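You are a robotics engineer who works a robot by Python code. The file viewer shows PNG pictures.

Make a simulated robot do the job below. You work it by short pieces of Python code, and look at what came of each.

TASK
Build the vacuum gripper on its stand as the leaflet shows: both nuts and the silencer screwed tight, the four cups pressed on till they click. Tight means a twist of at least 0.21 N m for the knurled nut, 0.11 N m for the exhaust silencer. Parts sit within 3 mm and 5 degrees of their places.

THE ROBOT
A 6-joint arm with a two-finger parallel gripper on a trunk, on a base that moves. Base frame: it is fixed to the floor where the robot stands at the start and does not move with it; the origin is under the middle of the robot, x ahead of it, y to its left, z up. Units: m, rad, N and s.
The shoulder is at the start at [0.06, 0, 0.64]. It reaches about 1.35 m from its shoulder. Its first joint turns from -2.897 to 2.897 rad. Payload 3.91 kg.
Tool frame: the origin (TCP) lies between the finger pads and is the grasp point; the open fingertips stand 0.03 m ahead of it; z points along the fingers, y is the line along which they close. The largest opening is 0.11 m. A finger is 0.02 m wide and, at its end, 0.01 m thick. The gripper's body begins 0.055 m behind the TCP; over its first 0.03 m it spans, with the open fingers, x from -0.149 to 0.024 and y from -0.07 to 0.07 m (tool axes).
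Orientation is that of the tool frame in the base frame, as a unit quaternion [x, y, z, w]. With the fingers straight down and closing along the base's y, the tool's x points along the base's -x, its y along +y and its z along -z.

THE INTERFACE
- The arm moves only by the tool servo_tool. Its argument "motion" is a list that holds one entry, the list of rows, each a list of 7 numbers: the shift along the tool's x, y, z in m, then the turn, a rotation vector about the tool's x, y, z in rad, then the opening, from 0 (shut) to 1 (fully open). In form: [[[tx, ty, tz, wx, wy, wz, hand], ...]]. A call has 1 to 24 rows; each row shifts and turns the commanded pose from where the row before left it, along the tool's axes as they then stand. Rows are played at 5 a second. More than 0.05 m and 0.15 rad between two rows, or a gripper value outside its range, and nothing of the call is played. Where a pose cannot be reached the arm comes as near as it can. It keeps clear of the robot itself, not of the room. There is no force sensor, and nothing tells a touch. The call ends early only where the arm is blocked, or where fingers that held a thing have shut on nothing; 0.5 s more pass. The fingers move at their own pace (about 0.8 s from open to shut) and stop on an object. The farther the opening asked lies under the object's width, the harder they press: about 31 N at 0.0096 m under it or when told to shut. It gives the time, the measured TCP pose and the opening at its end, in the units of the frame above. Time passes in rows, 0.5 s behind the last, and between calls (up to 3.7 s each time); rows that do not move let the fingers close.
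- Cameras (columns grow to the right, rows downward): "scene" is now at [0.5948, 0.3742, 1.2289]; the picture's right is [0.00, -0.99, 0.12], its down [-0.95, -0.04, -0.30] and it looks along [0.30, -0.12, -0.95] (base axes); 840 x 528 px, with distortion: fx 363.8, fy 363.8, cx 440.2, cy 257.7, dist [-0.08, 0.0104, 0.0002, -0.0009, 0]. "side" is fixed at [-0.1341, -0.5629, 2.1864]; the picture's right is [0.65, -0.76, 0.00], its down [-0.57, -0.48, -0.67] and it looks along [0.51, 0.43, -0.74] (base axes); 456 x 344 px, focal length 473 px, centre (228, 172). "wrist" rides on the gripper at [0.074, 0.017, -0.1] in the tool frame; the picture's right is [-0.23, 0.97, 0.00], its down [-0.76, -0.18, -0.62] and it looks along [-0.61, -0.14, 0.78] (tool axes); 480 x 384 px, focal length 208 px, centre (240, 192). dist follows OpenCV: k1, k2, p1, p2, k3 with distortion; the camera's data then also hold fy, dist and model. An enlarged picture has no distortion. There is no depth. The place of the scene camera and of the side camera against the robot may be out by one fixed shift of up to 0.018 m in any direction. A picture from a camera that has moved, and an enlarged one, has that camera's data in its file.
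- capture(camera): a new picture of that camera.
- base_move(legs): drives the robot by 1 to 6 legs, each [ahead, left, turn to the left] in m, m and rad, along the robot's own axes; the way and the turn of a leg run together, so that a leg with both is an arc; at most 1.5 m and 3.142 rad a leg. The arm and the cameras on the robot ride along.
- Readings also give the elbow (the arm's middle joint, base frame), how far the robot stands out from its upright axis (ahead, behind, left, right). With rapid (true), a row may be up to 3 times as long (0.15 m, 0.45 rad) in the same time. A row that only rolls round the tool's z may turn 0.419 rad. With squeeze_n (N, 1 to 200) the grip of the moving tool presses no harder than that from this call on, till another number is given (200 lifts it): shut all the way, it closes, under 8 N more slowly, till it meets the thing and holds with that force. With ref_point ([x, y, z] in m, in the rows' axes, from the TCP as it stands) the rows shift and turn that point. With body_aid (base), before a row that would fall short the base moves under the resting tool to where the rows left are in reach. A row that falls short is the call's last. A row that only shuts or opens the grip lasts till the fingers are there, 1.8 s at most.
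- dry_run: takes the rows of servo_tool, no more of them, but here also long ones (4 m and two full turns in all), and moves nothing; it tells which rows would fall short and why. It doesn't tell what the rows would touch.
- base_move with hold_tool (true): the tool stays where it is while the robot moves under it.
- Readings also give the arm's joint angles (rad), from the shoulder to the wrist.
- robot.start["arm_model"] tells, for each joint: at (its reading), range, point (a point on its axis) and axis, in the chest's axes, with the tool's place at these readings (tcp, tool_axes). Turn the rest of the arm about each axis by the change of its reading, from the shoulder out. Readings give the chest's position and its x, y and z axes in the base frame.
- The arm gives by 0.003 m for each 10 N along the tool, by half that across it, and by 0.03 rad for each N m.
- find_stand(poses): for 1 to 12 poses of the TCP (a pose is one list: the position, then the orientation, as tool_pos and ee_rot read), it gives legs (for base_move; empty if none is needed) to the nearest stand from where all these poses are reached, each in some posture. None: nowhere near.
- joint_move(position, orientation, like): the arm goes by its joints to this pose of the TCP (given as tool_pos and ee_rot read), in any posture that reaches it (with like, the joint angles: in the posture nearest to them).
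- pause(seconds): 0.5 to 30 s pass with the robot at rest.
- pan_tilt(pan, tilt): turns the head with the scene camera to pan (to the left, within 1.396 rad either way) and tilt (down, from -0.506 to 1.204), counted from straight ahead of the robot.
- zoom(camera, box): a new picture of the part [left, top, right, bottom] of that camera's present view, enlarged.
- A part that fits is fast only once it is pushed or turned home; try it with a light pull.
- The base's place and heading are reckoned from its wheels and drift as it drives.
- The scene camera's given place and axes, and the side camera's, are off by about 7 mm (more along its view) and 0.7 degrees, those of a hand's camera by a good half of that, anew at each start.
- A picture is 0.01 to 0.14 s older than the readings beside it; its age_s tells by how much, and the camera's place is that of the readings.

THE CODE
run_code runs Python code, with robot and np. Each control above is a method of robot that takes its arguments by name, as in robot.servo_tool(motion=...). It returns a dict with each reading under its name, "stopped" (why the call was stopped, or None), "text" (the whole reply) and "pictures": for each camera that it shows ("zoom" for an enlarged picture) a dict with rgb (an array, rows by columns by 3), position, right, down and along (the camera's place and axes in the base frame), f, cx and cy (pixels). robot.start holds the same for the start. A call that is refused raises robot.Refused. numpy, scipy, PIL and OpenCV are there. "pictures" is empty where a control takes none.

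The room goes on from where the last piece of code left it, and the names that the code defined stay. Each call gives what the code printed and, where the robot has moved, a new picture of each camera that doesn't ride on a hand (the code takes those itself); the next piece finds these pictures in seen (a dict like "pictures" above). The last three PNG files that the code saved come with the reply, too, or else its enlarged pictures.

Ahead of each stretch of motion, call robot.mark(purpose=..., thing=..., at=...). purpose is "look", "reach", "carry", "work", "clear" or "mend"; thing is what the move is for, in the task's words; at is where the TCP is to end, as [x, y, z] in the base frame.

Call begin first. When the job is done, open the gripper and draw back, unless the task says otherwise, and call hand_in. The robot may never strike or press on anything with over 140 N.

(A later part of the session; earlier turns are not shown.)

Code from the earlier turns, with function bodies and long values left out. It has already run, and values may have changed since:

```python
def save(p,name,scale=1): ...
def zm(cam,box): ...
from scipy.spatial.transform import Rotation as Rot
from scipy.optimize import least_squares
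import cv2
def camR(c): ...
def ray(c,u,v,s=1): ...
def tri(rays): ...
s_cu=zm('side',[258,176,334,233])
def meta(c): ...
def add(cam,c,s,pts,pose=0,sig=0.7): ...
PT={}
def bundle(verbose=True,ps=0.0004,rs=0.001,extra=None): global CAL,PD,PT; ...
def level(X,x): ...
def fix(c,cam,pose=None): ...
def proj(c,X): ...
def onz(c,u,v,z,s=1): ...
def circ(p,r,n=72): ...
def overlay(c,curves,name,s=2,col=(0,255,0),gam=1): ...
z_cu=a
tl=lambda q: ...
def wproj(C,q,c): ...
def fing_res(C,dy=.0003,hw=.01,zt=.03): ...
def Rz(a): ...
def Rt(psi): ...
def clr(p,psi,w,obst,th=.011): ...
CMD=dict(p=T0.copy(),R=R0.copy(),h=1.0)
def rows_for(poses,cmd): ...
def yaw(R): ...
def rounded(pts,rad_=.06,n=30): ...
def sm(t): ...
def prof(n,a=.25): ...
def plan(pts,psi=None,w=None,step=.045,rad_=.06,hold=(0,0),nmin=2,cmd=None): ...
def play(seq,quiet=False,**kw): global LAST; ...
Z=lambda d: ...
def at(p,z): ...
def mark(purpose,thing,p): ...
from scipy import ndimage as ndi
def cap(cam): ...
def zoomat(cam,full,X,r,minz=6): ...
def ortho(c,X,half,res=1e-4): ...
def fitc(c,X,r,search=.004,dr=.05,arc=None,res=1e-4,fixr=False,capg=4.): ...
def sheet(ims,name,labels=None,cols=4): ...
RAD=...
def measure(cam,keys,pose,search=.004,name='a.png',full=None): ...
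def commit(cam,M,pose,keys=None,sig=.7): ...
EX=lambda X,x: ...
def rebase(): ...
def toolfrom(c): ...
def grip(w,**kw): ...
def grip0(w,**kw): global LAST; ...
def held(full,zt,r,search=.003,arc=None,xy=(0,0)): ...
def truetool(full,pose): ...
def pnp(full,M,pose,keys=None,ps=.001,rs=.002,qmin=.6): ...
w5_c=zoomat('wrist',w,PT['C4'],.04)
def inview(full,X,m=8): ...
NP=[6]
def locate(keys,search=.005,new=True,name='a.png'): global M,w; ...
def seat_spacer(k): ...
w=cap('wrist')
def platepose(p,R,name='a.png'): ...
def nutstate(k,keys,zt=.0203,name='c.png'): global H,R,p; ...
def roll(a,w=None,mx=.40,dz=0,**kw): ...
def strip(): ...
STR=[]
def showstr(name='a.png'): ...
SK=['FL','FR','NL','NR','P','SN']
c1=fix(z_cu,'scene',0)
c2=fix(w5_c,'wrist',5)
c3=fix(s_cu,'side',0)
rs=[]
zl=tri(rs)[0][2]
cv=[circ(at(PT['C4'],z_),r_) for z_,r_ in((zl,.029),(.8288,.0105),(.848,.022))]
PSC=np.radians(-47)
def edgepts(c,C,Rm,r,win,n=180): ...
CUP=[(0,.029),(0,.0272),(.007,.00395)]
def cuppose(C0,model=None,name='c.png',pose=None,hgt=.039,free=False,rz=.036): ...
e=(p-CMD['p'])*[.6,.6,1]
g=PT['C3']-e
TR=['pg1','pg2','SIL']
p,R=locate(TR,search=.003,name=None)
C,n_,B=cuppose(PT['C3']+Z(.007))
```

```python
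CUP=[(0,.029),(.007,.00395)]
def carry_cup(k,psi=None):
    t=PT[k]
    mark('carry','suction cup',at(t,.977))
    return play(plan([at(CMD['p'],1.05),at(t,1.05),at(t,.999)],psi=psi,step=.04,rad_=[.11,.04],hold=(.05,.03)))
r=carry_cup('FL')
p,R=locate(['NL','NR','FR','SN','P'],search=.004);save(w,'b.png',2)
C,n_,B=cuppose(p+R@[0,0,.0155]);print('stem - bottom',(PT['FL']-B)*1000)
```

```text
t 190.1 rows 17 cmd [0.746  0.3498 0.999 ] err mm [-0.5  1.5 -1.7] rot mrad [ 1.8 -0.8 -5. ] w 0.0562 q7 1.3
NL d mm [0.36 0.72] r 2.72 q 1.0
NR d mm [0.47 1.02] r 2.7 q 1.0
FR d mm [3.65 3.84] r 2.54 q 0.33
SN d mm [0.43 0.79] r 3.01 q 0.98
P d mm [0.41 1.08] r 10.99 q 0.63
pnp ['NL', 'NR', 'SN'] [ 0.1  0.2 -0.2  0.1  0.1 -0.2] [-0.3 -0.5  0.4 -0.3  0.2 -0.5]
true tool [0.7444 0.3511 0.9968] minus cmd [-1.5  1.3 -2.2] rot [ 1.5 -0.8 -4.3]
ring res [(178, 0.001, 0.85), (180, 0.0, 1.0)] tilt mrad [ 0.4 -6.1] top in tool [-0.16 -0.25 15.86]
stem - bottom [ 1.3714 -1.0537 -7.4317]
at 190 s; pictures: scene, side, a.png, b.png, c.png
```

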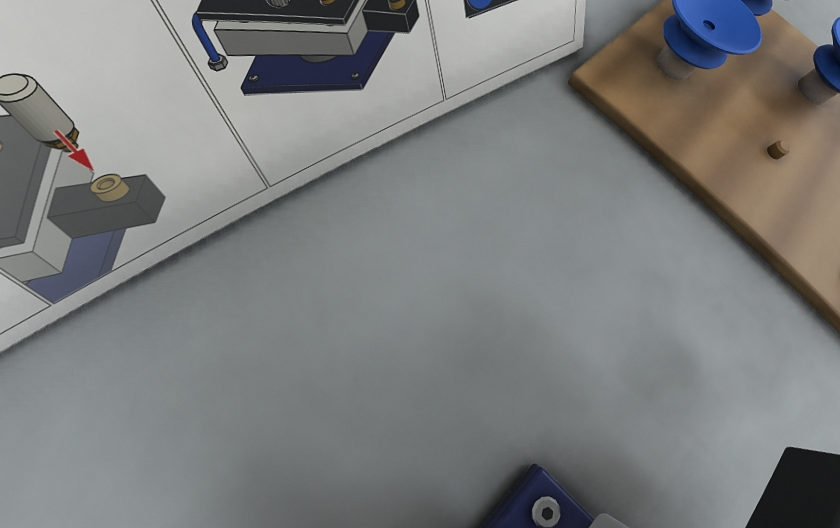

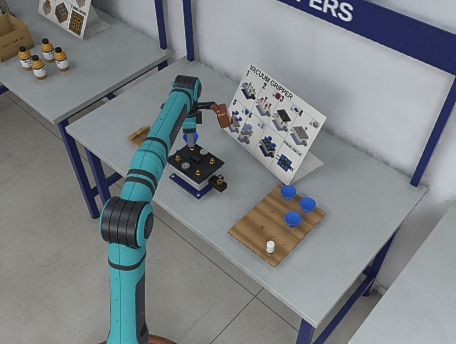

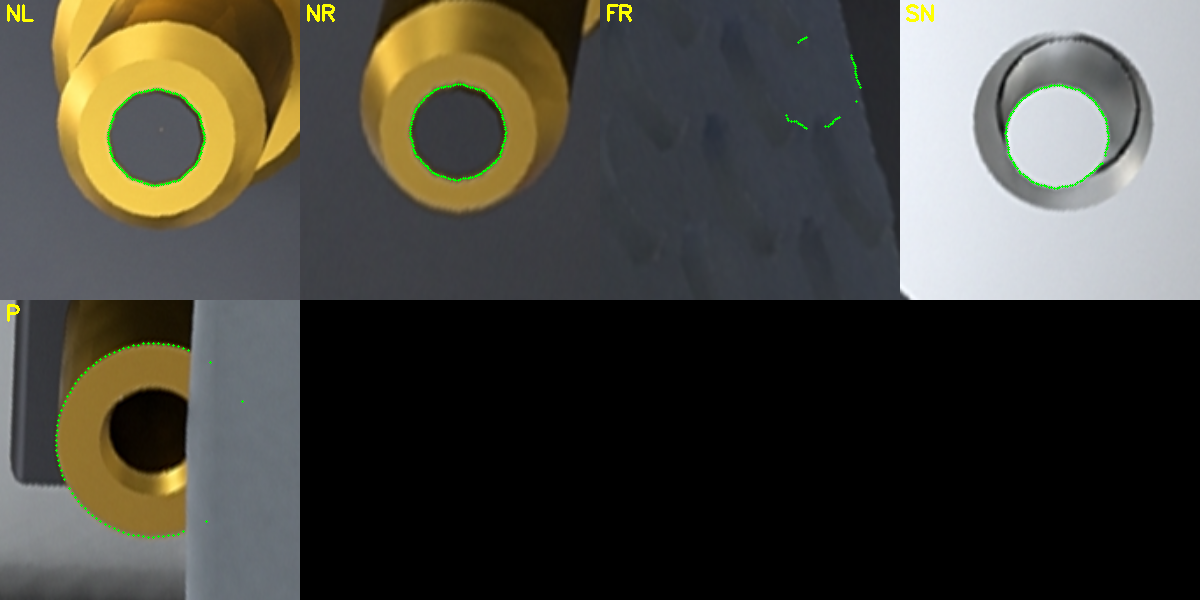

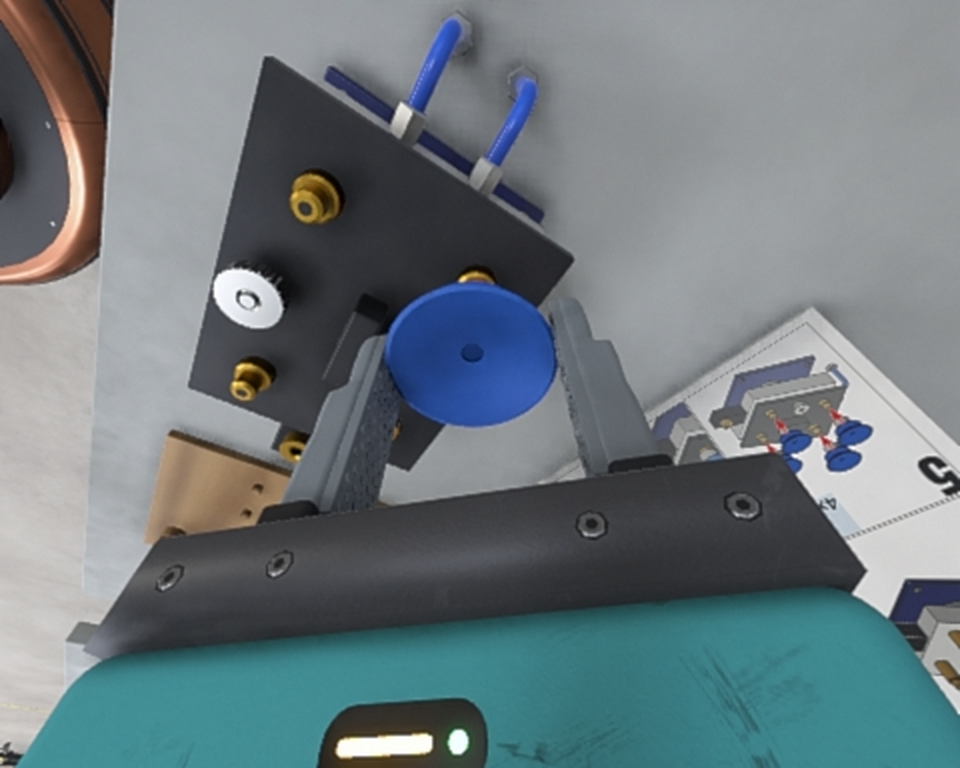

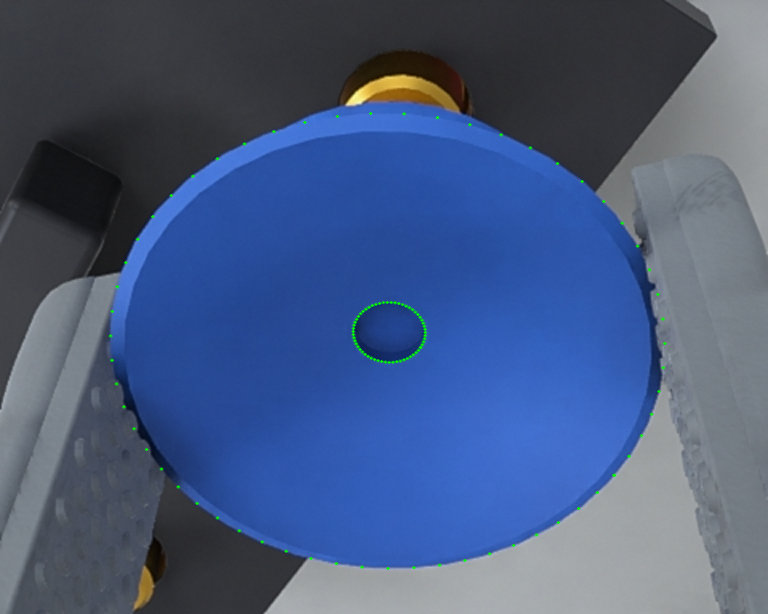

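```python
import io,contextlib
def cupstate(k,keys,name='c.png',zt=.0155):
    global p,R,C,n_,B
    with contextlib.redirect_stdout(io.StringIO()) as f_:
        p,R=locate(keys,search=.003,name=None)
    print([l for l in f_.getvalue().split('\n') if l.startswith('pnp')][0][:60]);truetool(w,NP[0])
    C,n_,B=cuppose(p+R@[0,0,zt],name=name);print('bottom - stem',((B-PT[k])*1000).round(2),'top - stem',((C-PT[k])*1000).round(2));return PT[k]-B
d=PT['FL']-B
r=play(plan([CMD['p']+[d[0]*.7,d[1]*.9,d[2]]],step=.006))
d=cupstate('FL',['NL','NR','SN'])
```

```text
t 191.0 rows 2 cmd [0.7469 0.3488 0.9916] err mm [-1.   1.  -3.6] rot mrad [ 1.8 -0.8 -5. ] w 0.0562 q7 1.297
pnp ['NL', 'NR', 'SN'] [ 0.   0.1 -0.1  0.1  0.  -0.2] [-0. 
true tool [0.7453 0.3489 0.9898] minus cmd [-1.6  0.1 -1.7] rot [ 0.7 -1.5 -4.6]
ring res [(178, -0.001, 0.86), (180, -0.0, 1.0)] tilt mrad [-0.3 -6.1] top in tool [-0.13 -0.24 15.83]
bottom - stem [-0.49 -1.11  0.54] top - stem [-0.73 -1.1  39.54]
at 191 s; pictures: scene, side, c.png
```

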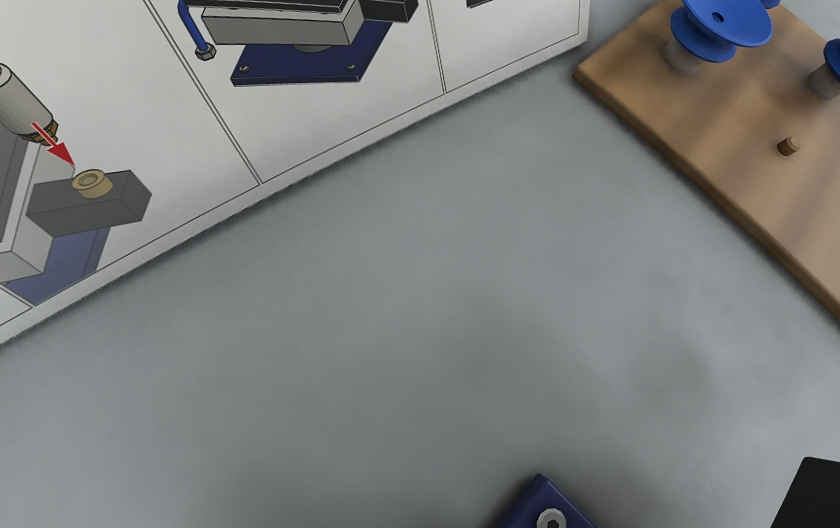

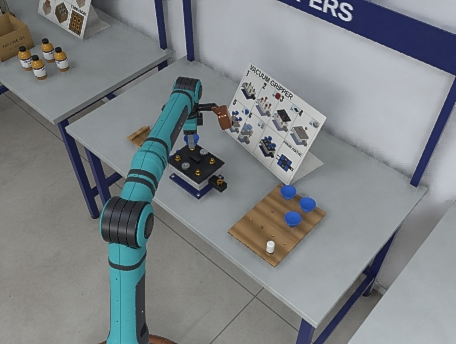

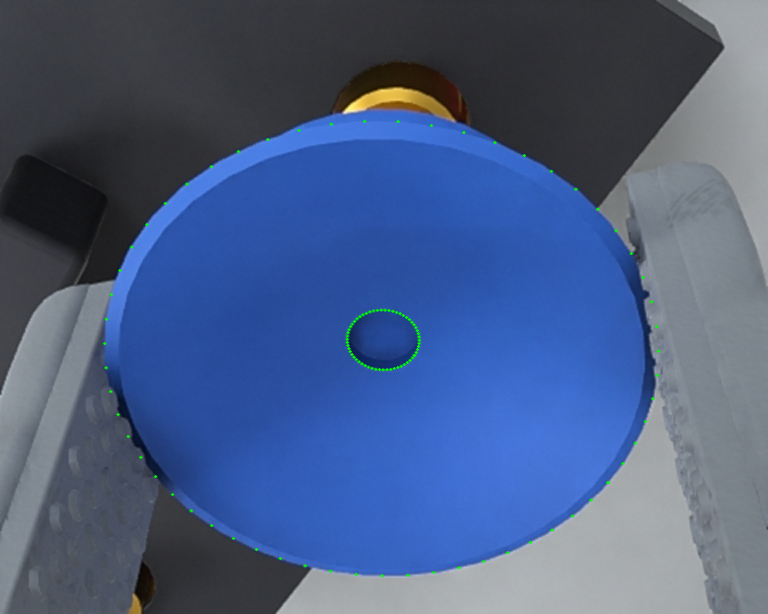

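```python
q=CMD['p']+[.0006,.0007,0]
r=play([(q-Z(d_),CMD['psi'],0) for d_ in (.0005,.003,.006,.009)],squeeze_n=200)
d=cupstate('FL',['NL','NR','SN'])
```

```text
t 192.1 rows 4 cmd [0.7475 0.3495 0.9826] err mm [-0.1  1.   0.1] rot mrad [ 3.7 -1.6 -5. ] w 0.0562 q7 1.297
pnp ['NL', 'NR', 'SN'] [-0.  -0.1 -0.1  0.3  0.1 -0.2] [-0. 
true tool [0.7465 0.3488 0.9835] minus cmd [-1.1 -0.7  0.9] rot [ 3.6 -2.6 -5.1]
ring res [(180, -0.0, 0.89), (180, -0.001, 1.0)] tilt mrad [23.3  7.7] top in tool [-0.19 -0.26 15.94]
bottom - stem [ 0.17 -0.31 -5.92] top - stem [ 0.47 -1.22 33.06]
at 192 s; pictures: scene, side, c.png
```

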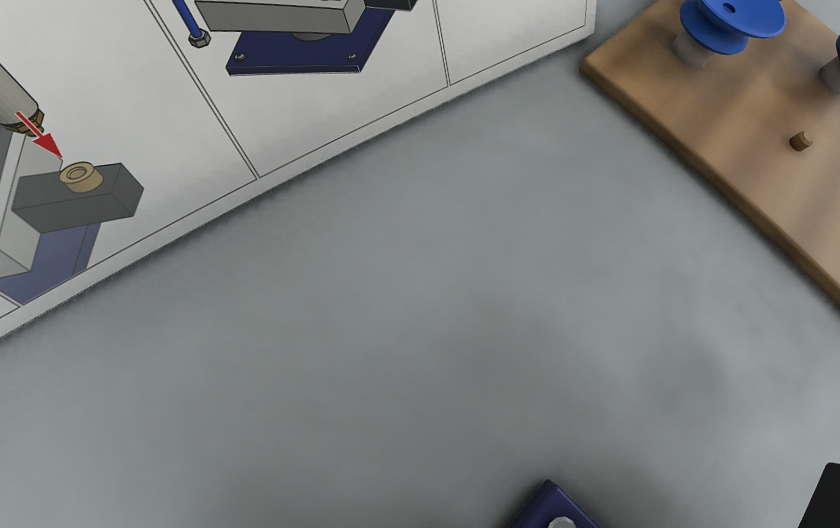

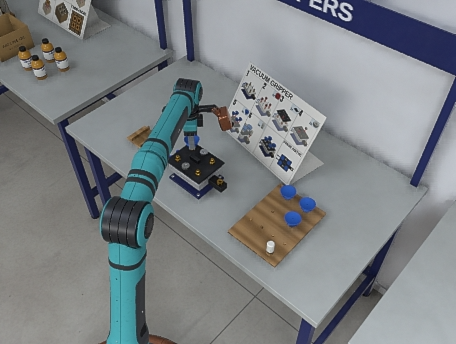

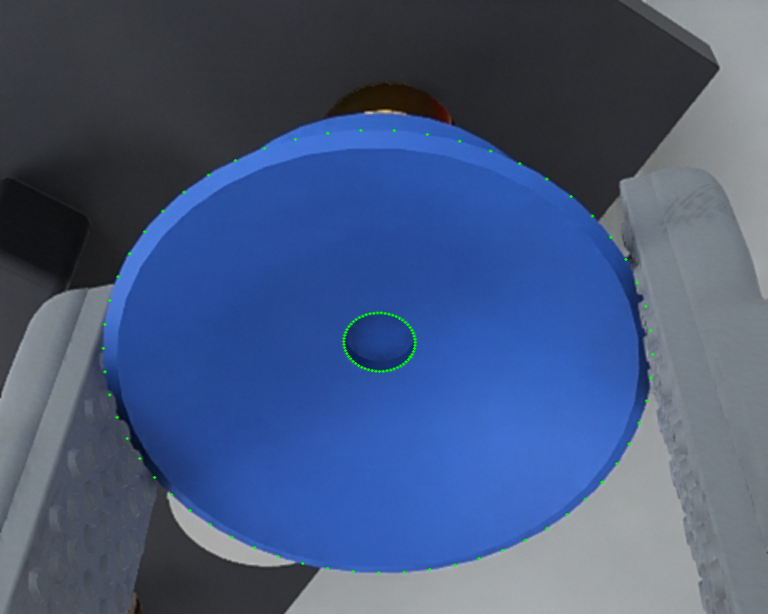

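```python
mark('work','suction cup',CMD['p']-Z(.005))
q=CMD['p']+[-.0003,.0008,0]
r=play([(q-Z(d_),CMD['psi'],0) for d_ in (.0005,.0025,.005)])
d=cupstate('FL',['NL','NR','SN'])
s2=zoomat('side',cap('side'),PT['FL'],.03);overlay(s2,[],'b.png',2.5,gam=.7);
```

```text
t 193.2 rows 3 cmd [0.7472 0.3503 0.9776] err mm [ 0.2 -0.4  1.5] rot mrad [-0.8 -1.8 -5. ] w 0.0562 q7 1.297
pnp ['NL', 'NR', 'SN'] [-0.3  0.1  0.2  0.2  0.2 -0.2] [-0.2
true tool [0.7462 0.3494 0.9791] minus cmd [-1.1 -0.9  1.6] rot [ 0.9 -2.3 -5.4]
ring res [(178, 0.001, 0.85), (180, 0.001, 1.0)] tilt mrad [10.6 -1.5] top in tool [-0.16 -0.28 15.9 ]
bottom - stem [  0.18  -0.23 -10.24] top - stem [ 0.12 -0.65 28.75]
at 193 s; pictures: scene, side, c.png, b.png
```

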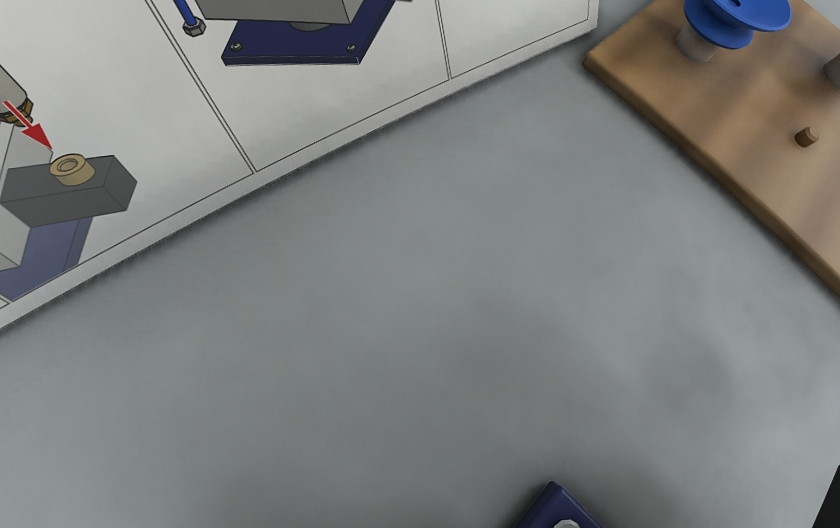

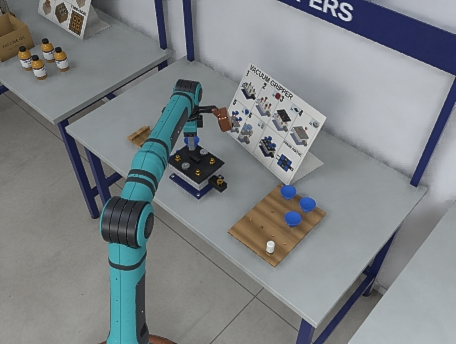

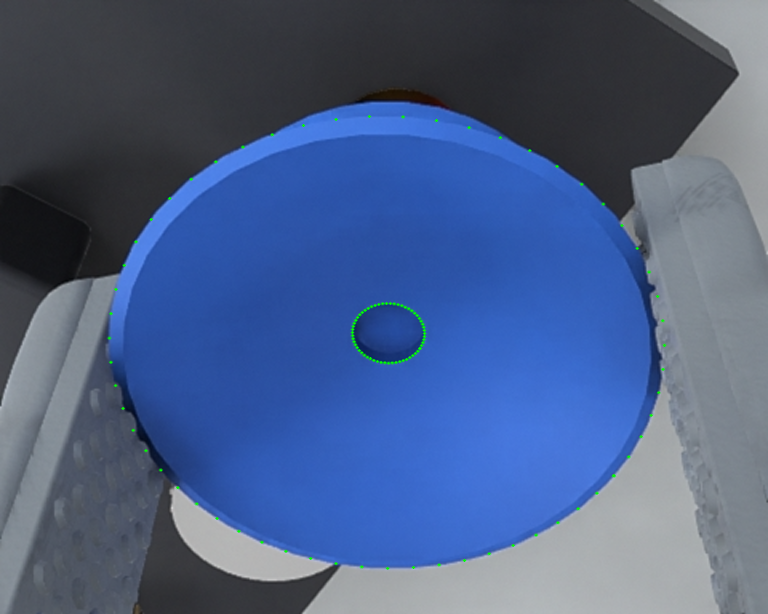

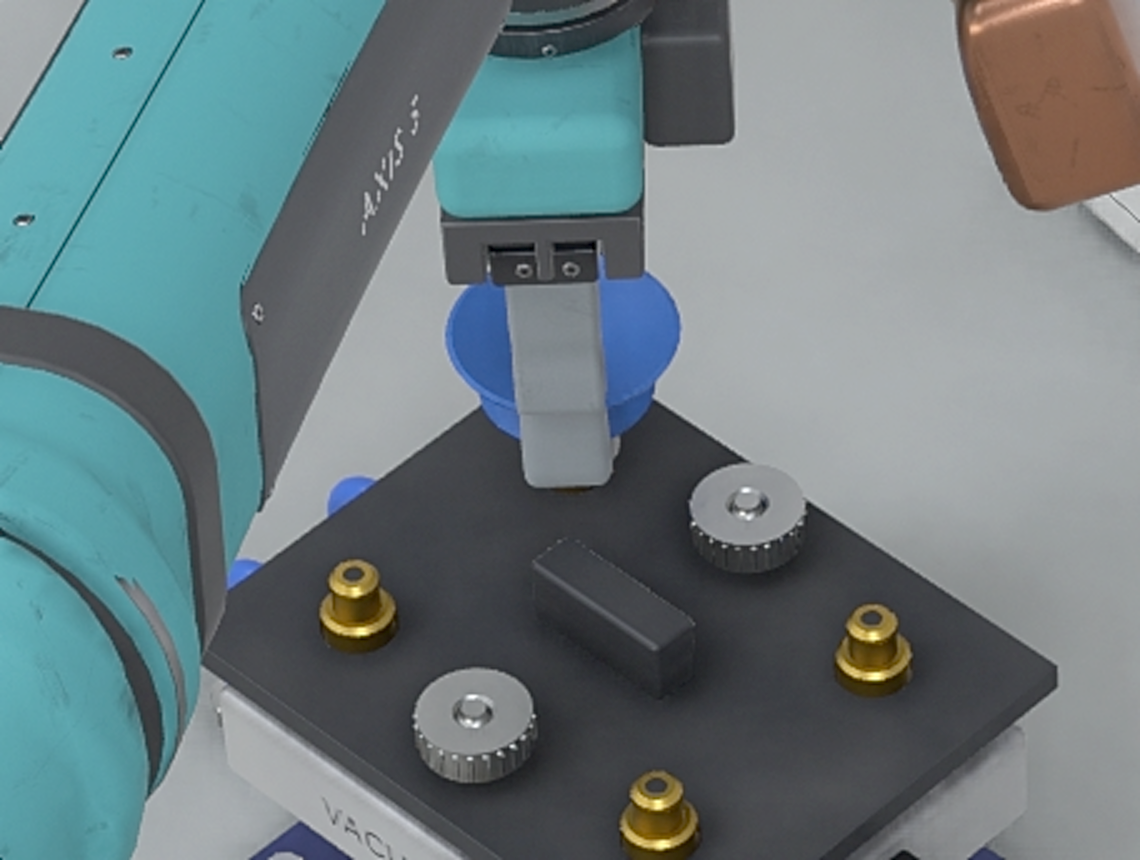

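```python
q=CMD['p'].copy()
r=play([(q-Z(d_),CMD['psi'],0) for d_ in (.002,.0035)])
d=cupstate('FL',['NL','NR','SN'])
```

```text
t 193.9 rows 2 cmd [0.7472 0.3503 0.9741] err mm [-1.4 -0.9  3. ] rot mrad [ 1.  -2.6 -5. ] w 0.0562 q7 1.297
pnp ['NL', 'NR', 'SN'] [-0.1 -0.1  0.1  0.2  0.1 -0.2] [-0.1
true tool [0.746  0.3493 0.9777] minus cmd [-1.3 -1.   3.7] rot [ 0.9 -4.1 -4.9]
ring res [(178, 0.001, 0.89), (180, 0.0, 1.0)] tilt mrad [ 9.6 -3.5] top in tool [-0.16 -0.27 15.89]
bottom - stem [  0.11  -0.37 -11.63] top - stem [-0.02 -0.74 27.37]
at 194 s; pictures: scene, side, c.png
```

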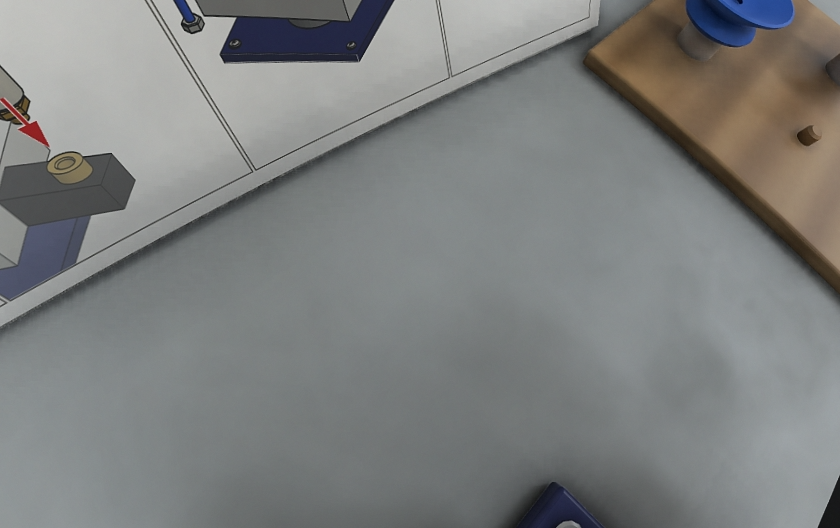

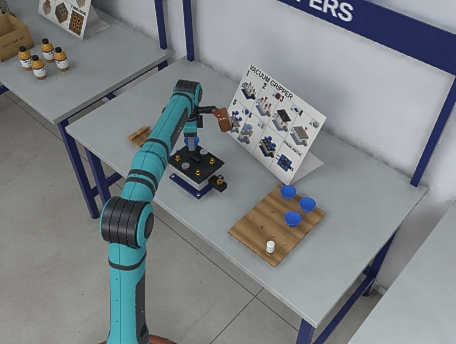

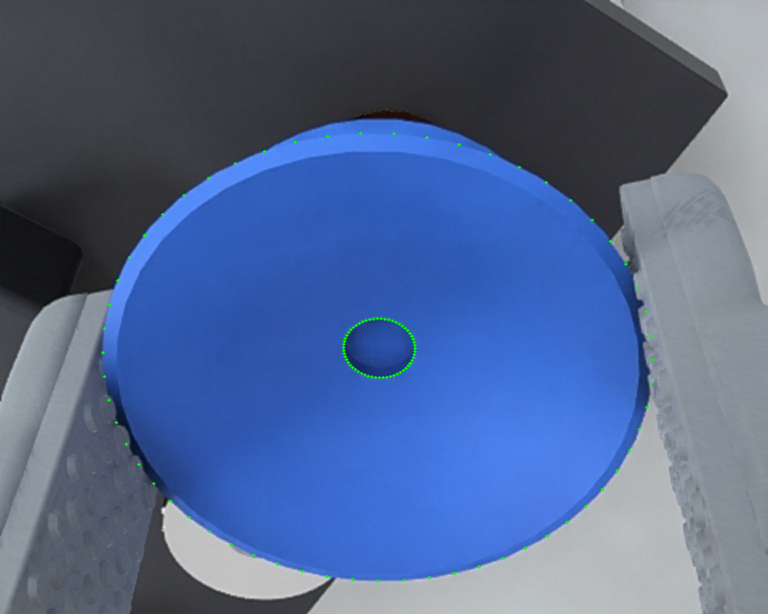

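```python
z=zoomat('wrist',w,PT['NL']-Z(.006),.016);c=fix(z,'wrist',NP[0])
for rr in(.0075,.009):
    f=fitc(c,PT['NL']-Z(.012),rr,.001,dr=.06)
    o=c['position'];d_=f['X']-o;t_=((PT['NL']-o)[:2]@d_[:2])/(d_[:2]@d_[:2]);print(f['r']*t_,f['q'],(o+t_*d_-PT['NL'])*1000)
z=zoomat('wrist',w,PT['NR']-Z(.006),.016);c=fix(z,'wrist',NP[0]);vs=[]
for rr in(.0075,.009):
    f=fitc(c,PT['NR']-Z(.012),rr,.0018,dr=.06);vs.append(f['vis'])
    o=c['position'];d_=f['X']-o;t_=((PT['NR']-o)[:2]@d_[:2])/(d_[:2]@d_[:2]);print(f['r']*t_,f['q'],(o+t_*d_-PT['NR'])*1000)
sheet(vs,'a.png')
```

```text
0.007757580785943813 0.6916666666666667 [  0.0362  -0.0187 -10.8719]
0.008960882394583938 0.7583333333333333 [  0.0138  -0.0071 -12.2486]
0.007771268771034463 0.7 [ -0.0223   0.0051 -10.9687]
0.008977226698853908 0.6916666666666667 [ -0.0196   0.0045 -12.2847]
at 194 s; pictures: a.png
```

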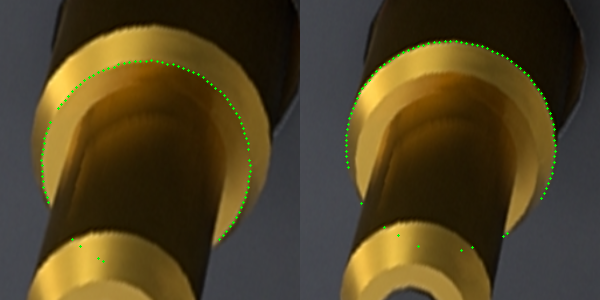

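```python
q=CMD['p'].copy()+[0,.0004,0]
r=play([(at(q,z_),CMD['psi'],0) for z_ in (.978,.9813)])
d=cupstate('FL',['NL','NR','SN'])
```

```text
t 194.5 rows 2 cmd [0.7472 0.3507 0.9813] err mm [-1.2 -1.1 -4.2] rot mrad [-1.   2.6 -6.8] w 0.0562 q7 1.297
pnp ['NL', 'NR', 'SN'] [ 0.1  0.2 -0.2 -0.1  0.1 -0.3] [-0.1
true tool [0.7463 0.3496 0.978 ] minus cmd [-0.9 -1.1 -3.3] rot [-0.6  1.2 -4.1]
ring res [(178, 0.0, 0.87), (180, 0.0, 1.0)] tilt mrad [7.9 1.1] top in tool [-0.16 -0.28 15.91]
bottom - stem [  0.15  -0.16 -11.42] top - stem [ 0.19 -0.47 27.58]
at 194 s; pictures: scene, side, c.png
```

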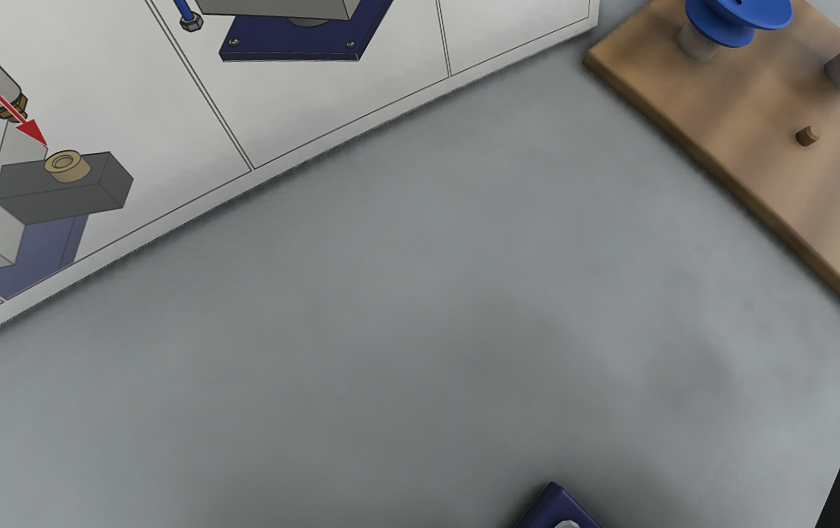

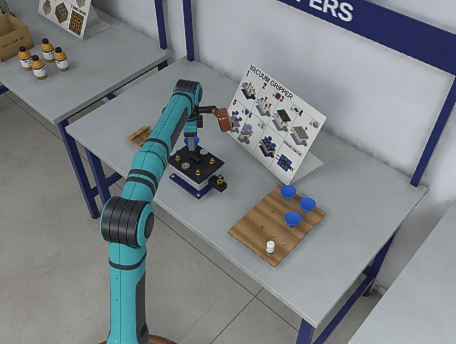

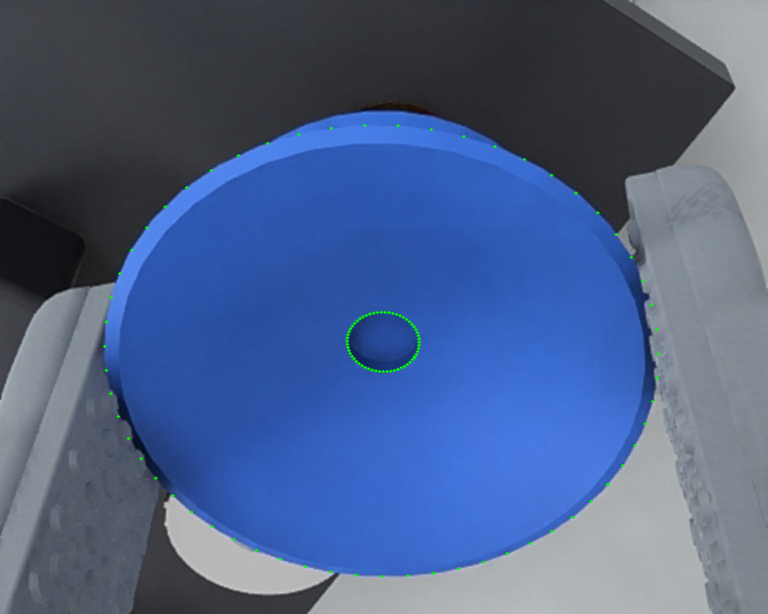

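```python
mark('clear','suction cup',at(CMD['p'],1.03))
grip0(.068)
d=cupstate('FL',['NL','NR','SN'],zt=.017)
g=PT['C1']
mark('reach','suction cup',at(g,.884))
r=play(plan([at(CMD['p'],1.055),at(g,1.04),at(g,.925)],psi=np.radians(-55),rad_=[.045,.08],hold=(.035,.02)))
p,R=locate(['C1','C2','C4','pg1','pg2','SIL'],search=.004);save(w,'b.png',2)
```

```text
grip 0.0682 None t 195.0
pnp ['NL', 'NR', 'SN'] [-0.  -0.1 -0.   0.2  0.1 -0.2] [-0.6
true tool [0.7466 0.3499 0.9791] minus cmd [-0.6 -0.9 -2.2] rot [-2.7  3.2 -4.4]
ring res [(180, 0.001, 0.96), (180, -0.0, 1.0)] tilt mrad [7.7 2.8] top in tool [-0.13 -0.75 17.25]
bottom - stem [  0.03  -0.27 -11.58] top - stem [ 0.14 -0.57 27.42]
t 199.3 rows 16 cmd [ 0.8444 -0.0268  0.925 ] err mm [-0.9 -1.2 -3. ] rot mrad [-1.8  0.9 -0.5] w 0.0682 q7 0.925
C1 d mm [-1.47 -1.28] r 3.95 q 1.0
C2 d mm [-1.67 -1.45] r 3.93 q 1.0
C4 d mm [-1.5 -1.5] r 3.93 q 1.0
pg2 d mm [-1.19 -1.6 ] r 3.48 q 0.91
pnp ['C1', 'C2', 'C4', 'pg2'] [-0.9  0.6  1.1  0.1  0.8 -0.1 -0.4 -0.6] [ 1.5  1.5  0.4  1.9  0.1 -0.4]
true tool [ 0.8437 -0.0289  0.923 ] minus cmd [-0.7 -2.  -2. ] rot [ 0.2  1.  -0.9]
at 199 s; pictures: scene, side, c.png, a.png, b.png
```

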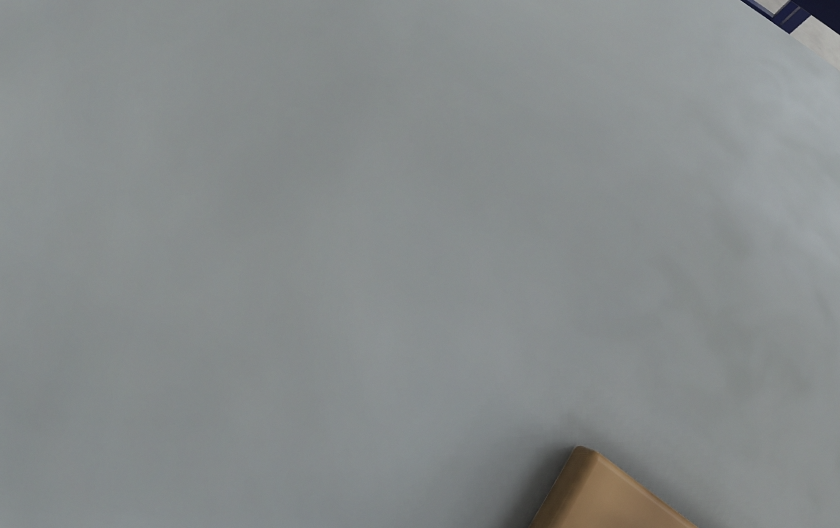

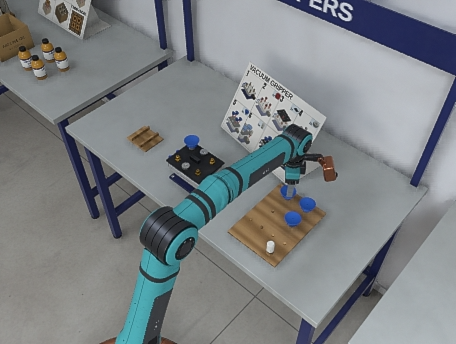

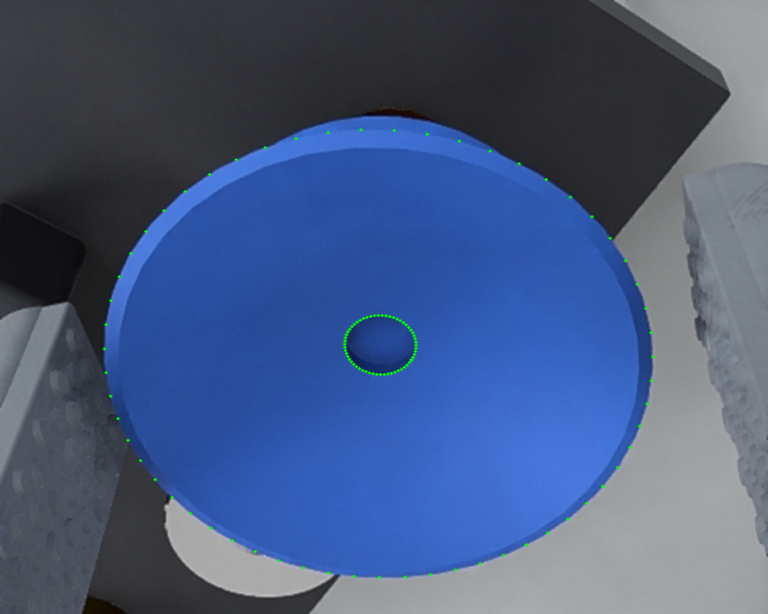

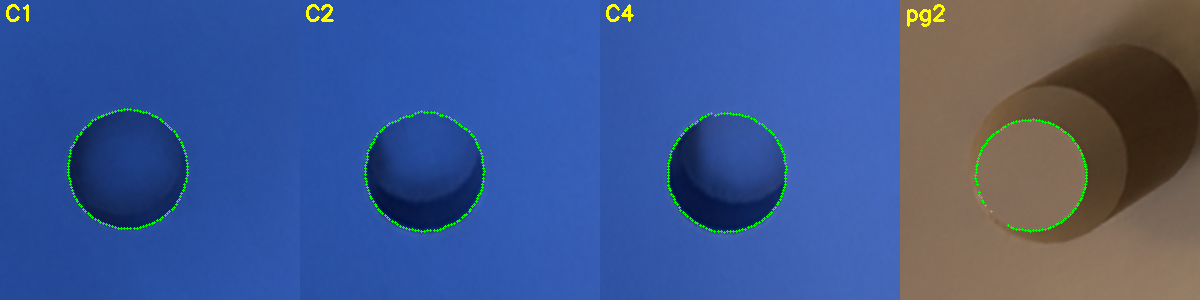

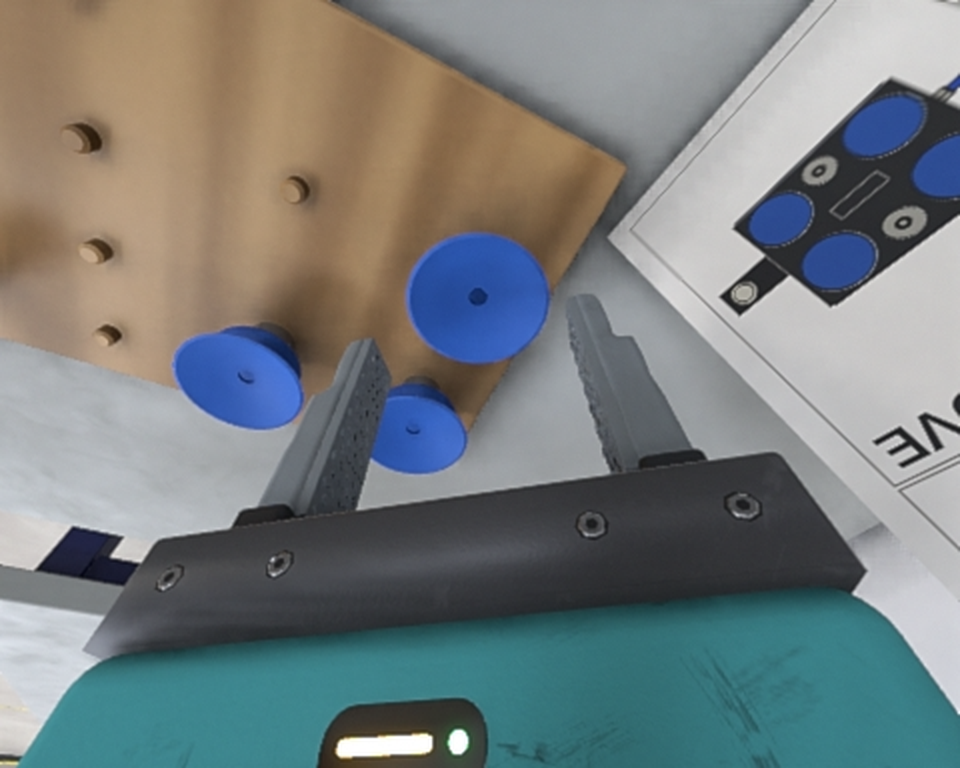

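```python
PT['uFL']=C-n_*.007;RAD['uFL']=.00395
def pick_cup(k):
    e=(p-CMD['p']);e[:2]=np.sign(e[:2])*np.maximum(abs(e[:2])-.0006,0);g=PT[k]-e
    r=play(plan([at(g,.905),at(g,g[2]+.007+.016)],step=.018,rad_=.015))
    r=grip0(0,squeeze_n=31);assert .053<r['width']<.06
def carry_cup(k,psi=None,off=(.0012,-.0012,0)):
    t=PT[k]+off
    mark('carry','suction cup',at(PT[k],.978))
    return play(plan([at(CMD['p'],1.06),at(t,1.06),at(t,.999)],psi=psi,step=.04,rad_=[.11,.04],hold=(.08,.04)))
pick_cup('C1')
r=carry_cup('FR',np.radians(-50))
d=cupstate('FR',['NL','NR','SN','SF','P','uFL']);save(w,'b.png',2)
```

```text
t 200.6 rows 4 cmd [ 0.8445 -0.0254  0.8857] err mm [-0.6 -1.1 -2.4] rot mrad [-1.8  0.9 -0.5] w 0.0682 q7 0.927
grip 0.0555 None t 201.5
t 206.0 rows 16 cmd [0.7431 0.2448 0.999 ] err mm [-1.4  0.4 -3.3] rot mrad [ 1.  -2.7  1.7] w 0.0555 q7 1.216
pnp ['NR', 'SN', 'SF', 'P'] [-0.1  0.3  0.1 -0.1 -0.1 -0.3  
true tool [0.7415 0.2449 0.9965] minus cmd [-1.6  0.2 -2.5] rot [-0.5 -3.   2. ]
ring res [(175, -0.001, 0.88), (180, -0.0, 1.0)] tilt mrad [ 4.1 -8.2] top in tool [-0.02 -0.26 15.92]
bottom - stem [-0.19 -1.08  7.18] top - stem [-0.51 -1.24 46.18]
at 206 s; pictures: scene, side, c.png, b.png
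```

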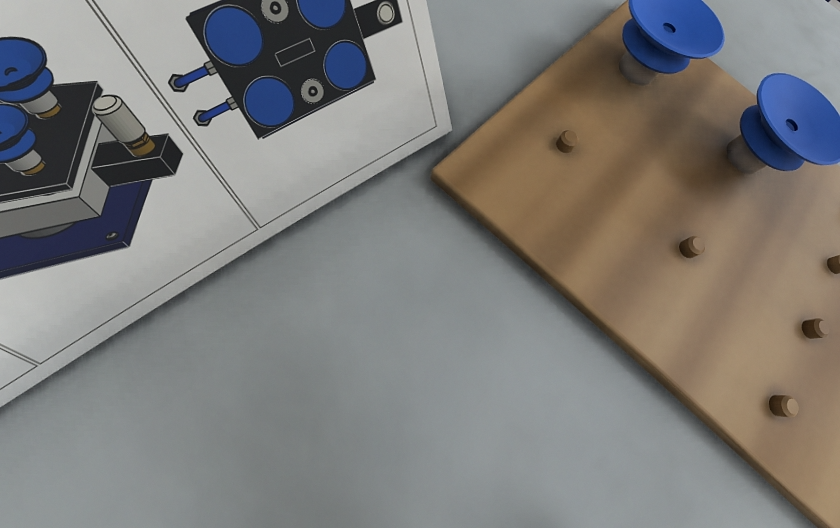

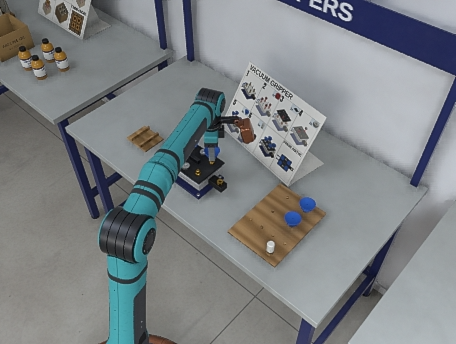

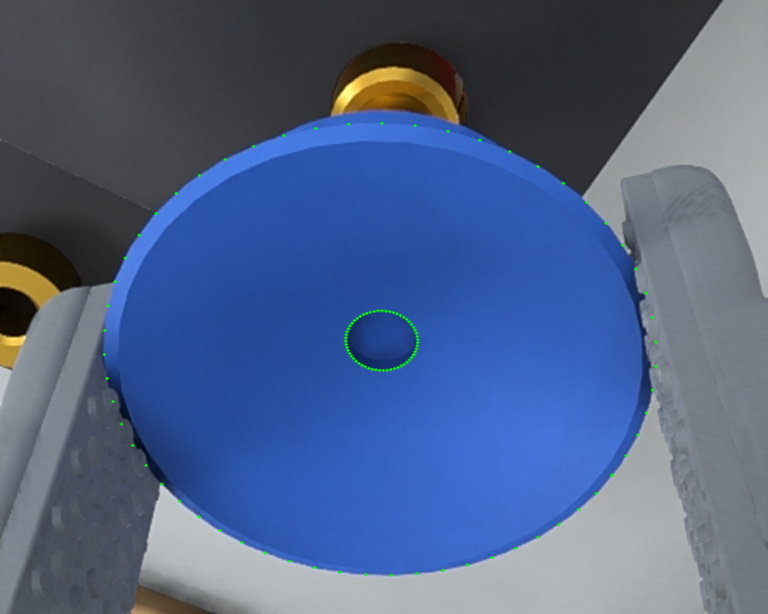

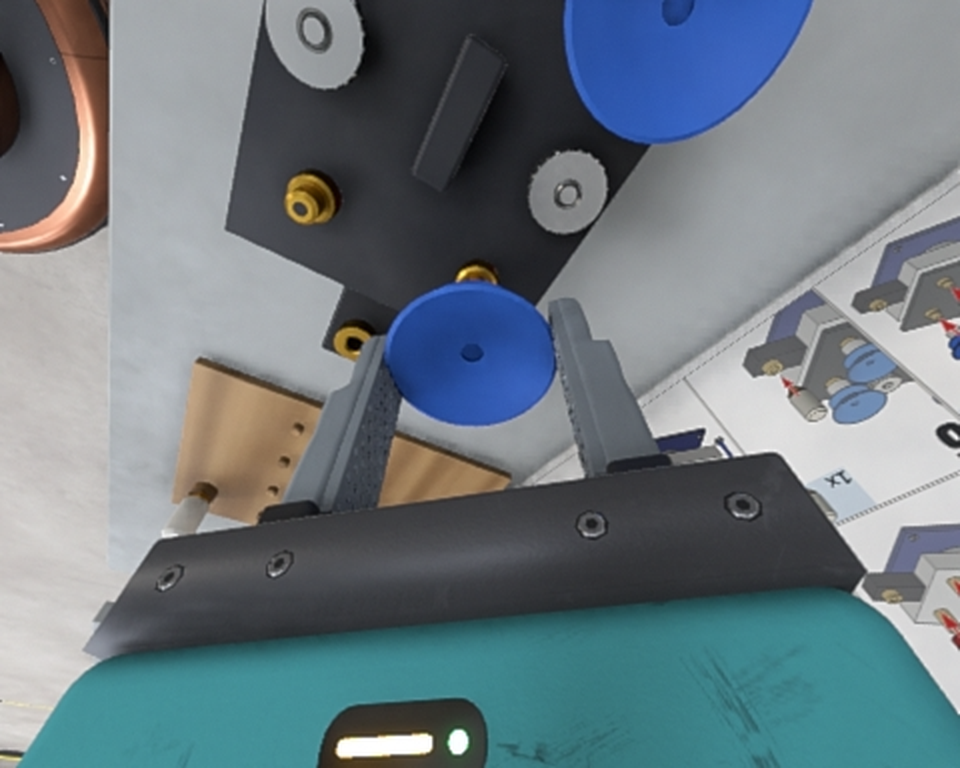

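```python
def start_cup(k,keys):
    global d,ZF
    d=PT[k]-(B+C)/2;dz=(PT[k]-B)[2];q=CMD['p']+[d[0]*.9,d[1]*.9,0]
    ZF=CMD['p'][2]+dz-.0116
    play(plan([q-Z(.004),q+Z(dz-.003)],step=.006,rad_=.003))
    d=cupstate(k,keys)
def press_cup(k,keys):
    global d
    e=PT[k]-C;assert np.hypot(*e[:2])<.0015 and d[2]>.002
    q=CMD['p']+[e[0]*.6,e[1]*.6,0];mark('work','suction cup',at(q,ZF))
    play([(at(q,ZF+z_),CMD['psi'],0) for z_ in (.006,.0025,-.001,-.004,-.0058)],squeeze_n=200)
    d=cupstate(k,keys)
KK=['NR','SN','SF','P']
start_cup('FR',KK);press_cup('FR',KK)
```

```text
t 206.8 rows 2 cmd [0.7434 0.2458 0.9888] err mm [-1.3  0.2 -3.1] rot mrad [ 1.8 -0.8  1.7] w 0.0555 q7 1.218
pnp ['NR', 'SN', 'SF'] [-0.1  0.4  0.3 -0.3 -0.2 -0.2] [ 0.4
true tool [0.7421 0.2457 0.9869] minus cmd [-1.3 -0.1 -1.9] rot [-1.6 -1.8  2.6]
ring res [(177, 0.001, 0.87), (180, -0.0, 1.0)] tilt mrad [ 7.5 -1.8] top in tool [-0.03 -0.26 15.93]
bottom - stem [ 0.13 -0.16 -2.43] top - stem [ 0.06 -0.45 36.57]
t 208.0 rows 5 cmd [0.7434 0.2461 0.9744] err mm [-0.1  0.1  2.7] rot mrad [ 3.6 -1.7  1.7] w 0.0555 q7 1.216
pnp ['NR', 'SN', 'SF', 'P'] [-0.3  0.2  0.3 -0.3 -0.2 -0.1  
true tool [0.7425 0.2453 0.978 ] minus cmd [-0.9 -0.7  3.6] rot [ 1.3 -1.   2.3]
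ring res [(177, 0.001, 0.86), (180, -0.0, 1.0)] tilt mrad [17.8  7.7] top in tool [-0.05 -0.27 15.93]
bottom - stem [  0.09  -0.11 -11.32] top - stem [ 0.39 -0.81 27.67]
at 208 s; pictures: scene, side, c.png
```

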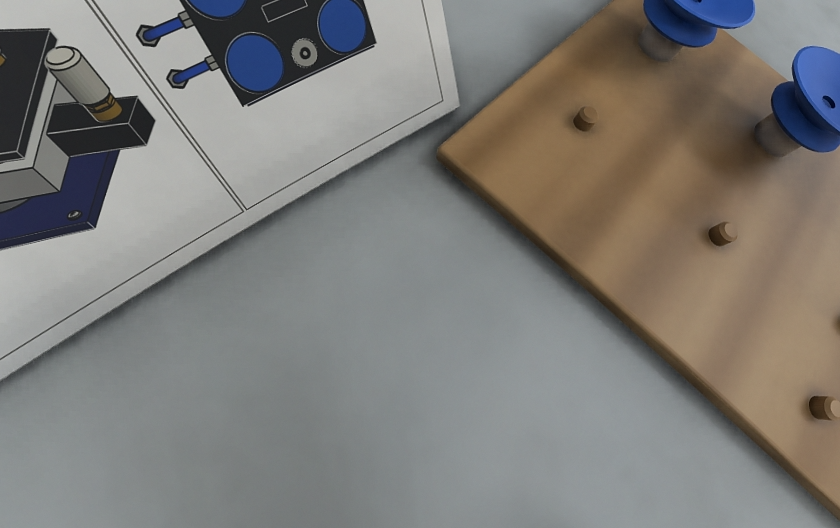

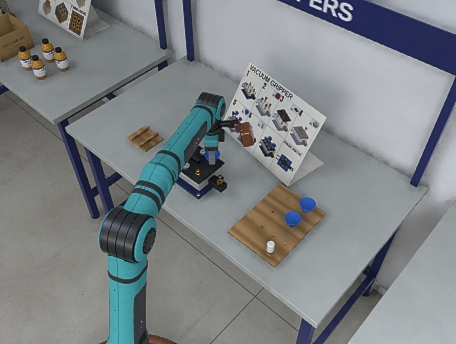

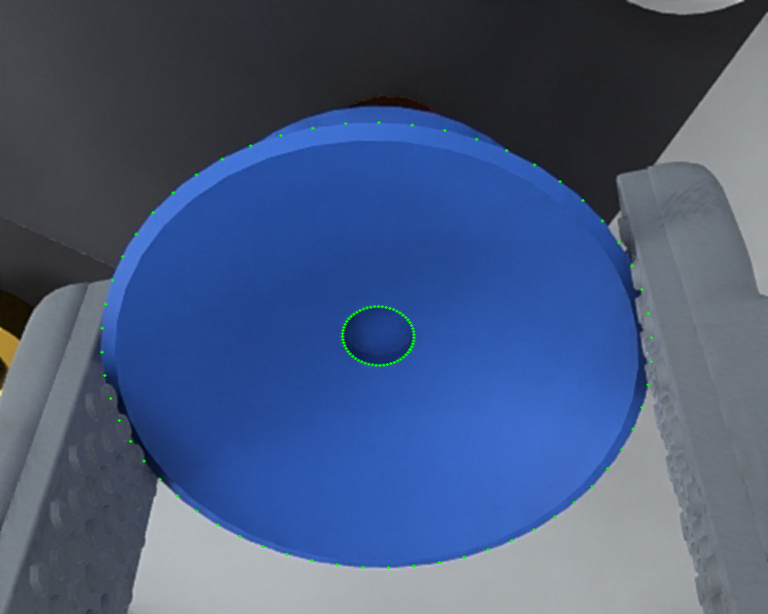

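```python
r=play([(CMD['p']+[-.0004,.0008,-.001],CMD['psi'],0)])
d=cupstate('FR',KK)
def pull_cup(k,keys):
    global d
    q=CMD['p'].copy()
    play([(at(q,ZF+z_),CMD['psi'],0) for z_ in (-.002,.0018)])
    d=cupstate(k,keys)
pull_cup('FR',KK)
```

```text
t 208.2 rows 1 cmd [0.743  0.2469 0.9734] err mm [ 0.3 -0.7  3.7] rot mrad [ 1.  -2.7  1.7] w 0.0555 q7 1.216
pnp ['NR', 'SN', 'SF', 'P'] [-0.2  0.2  0.2 -0.2 -0.2 -0.1  
true tool [0.7424 0.2453 0.978 ] minus cmd [-0.6 -1.5  4.6] rot [ 1.  -1.8  2.2]
ring res [(178, 0.001, 0.88), (180, 0.0, 1.0)] tilt mrad [17.4  6.6] top in tool [-0.07 -0.28 15.95]
bottom - stem [  0.11  -0.17 -11.35] top - stem [ 0.37 -0.84 27.65]
t 209.0 rows 2 cmd [0.743  0.2469 0.982 ] err mm [ 0.1 -0.6 -4.9] rot mrad [-1.7 -3.6  1.7] w 0.0555 q7 1.218
pnp ['NR', 'SN', 'SF'] [-0.3  0.3  0.2 -0.2  0.1  0. ] [-0.3
true tool [0.7423 0.2455 0.9779] minus cmd [-0.7 -1.4 -4.1] rot [-1.7 -3.6  1.8]
ring res [(174, 0.001, 0.87), (180, 0.0, 1.0)] tilt mrad [15.1  5.2] top in tool [-0.05 -0.25 15.91]
bottom - stem [  0.09  -0.14 -11.39] top - stem [ 0.29 -0.72 27.61]
at 209 s; pictures: scene, side, c.png
```

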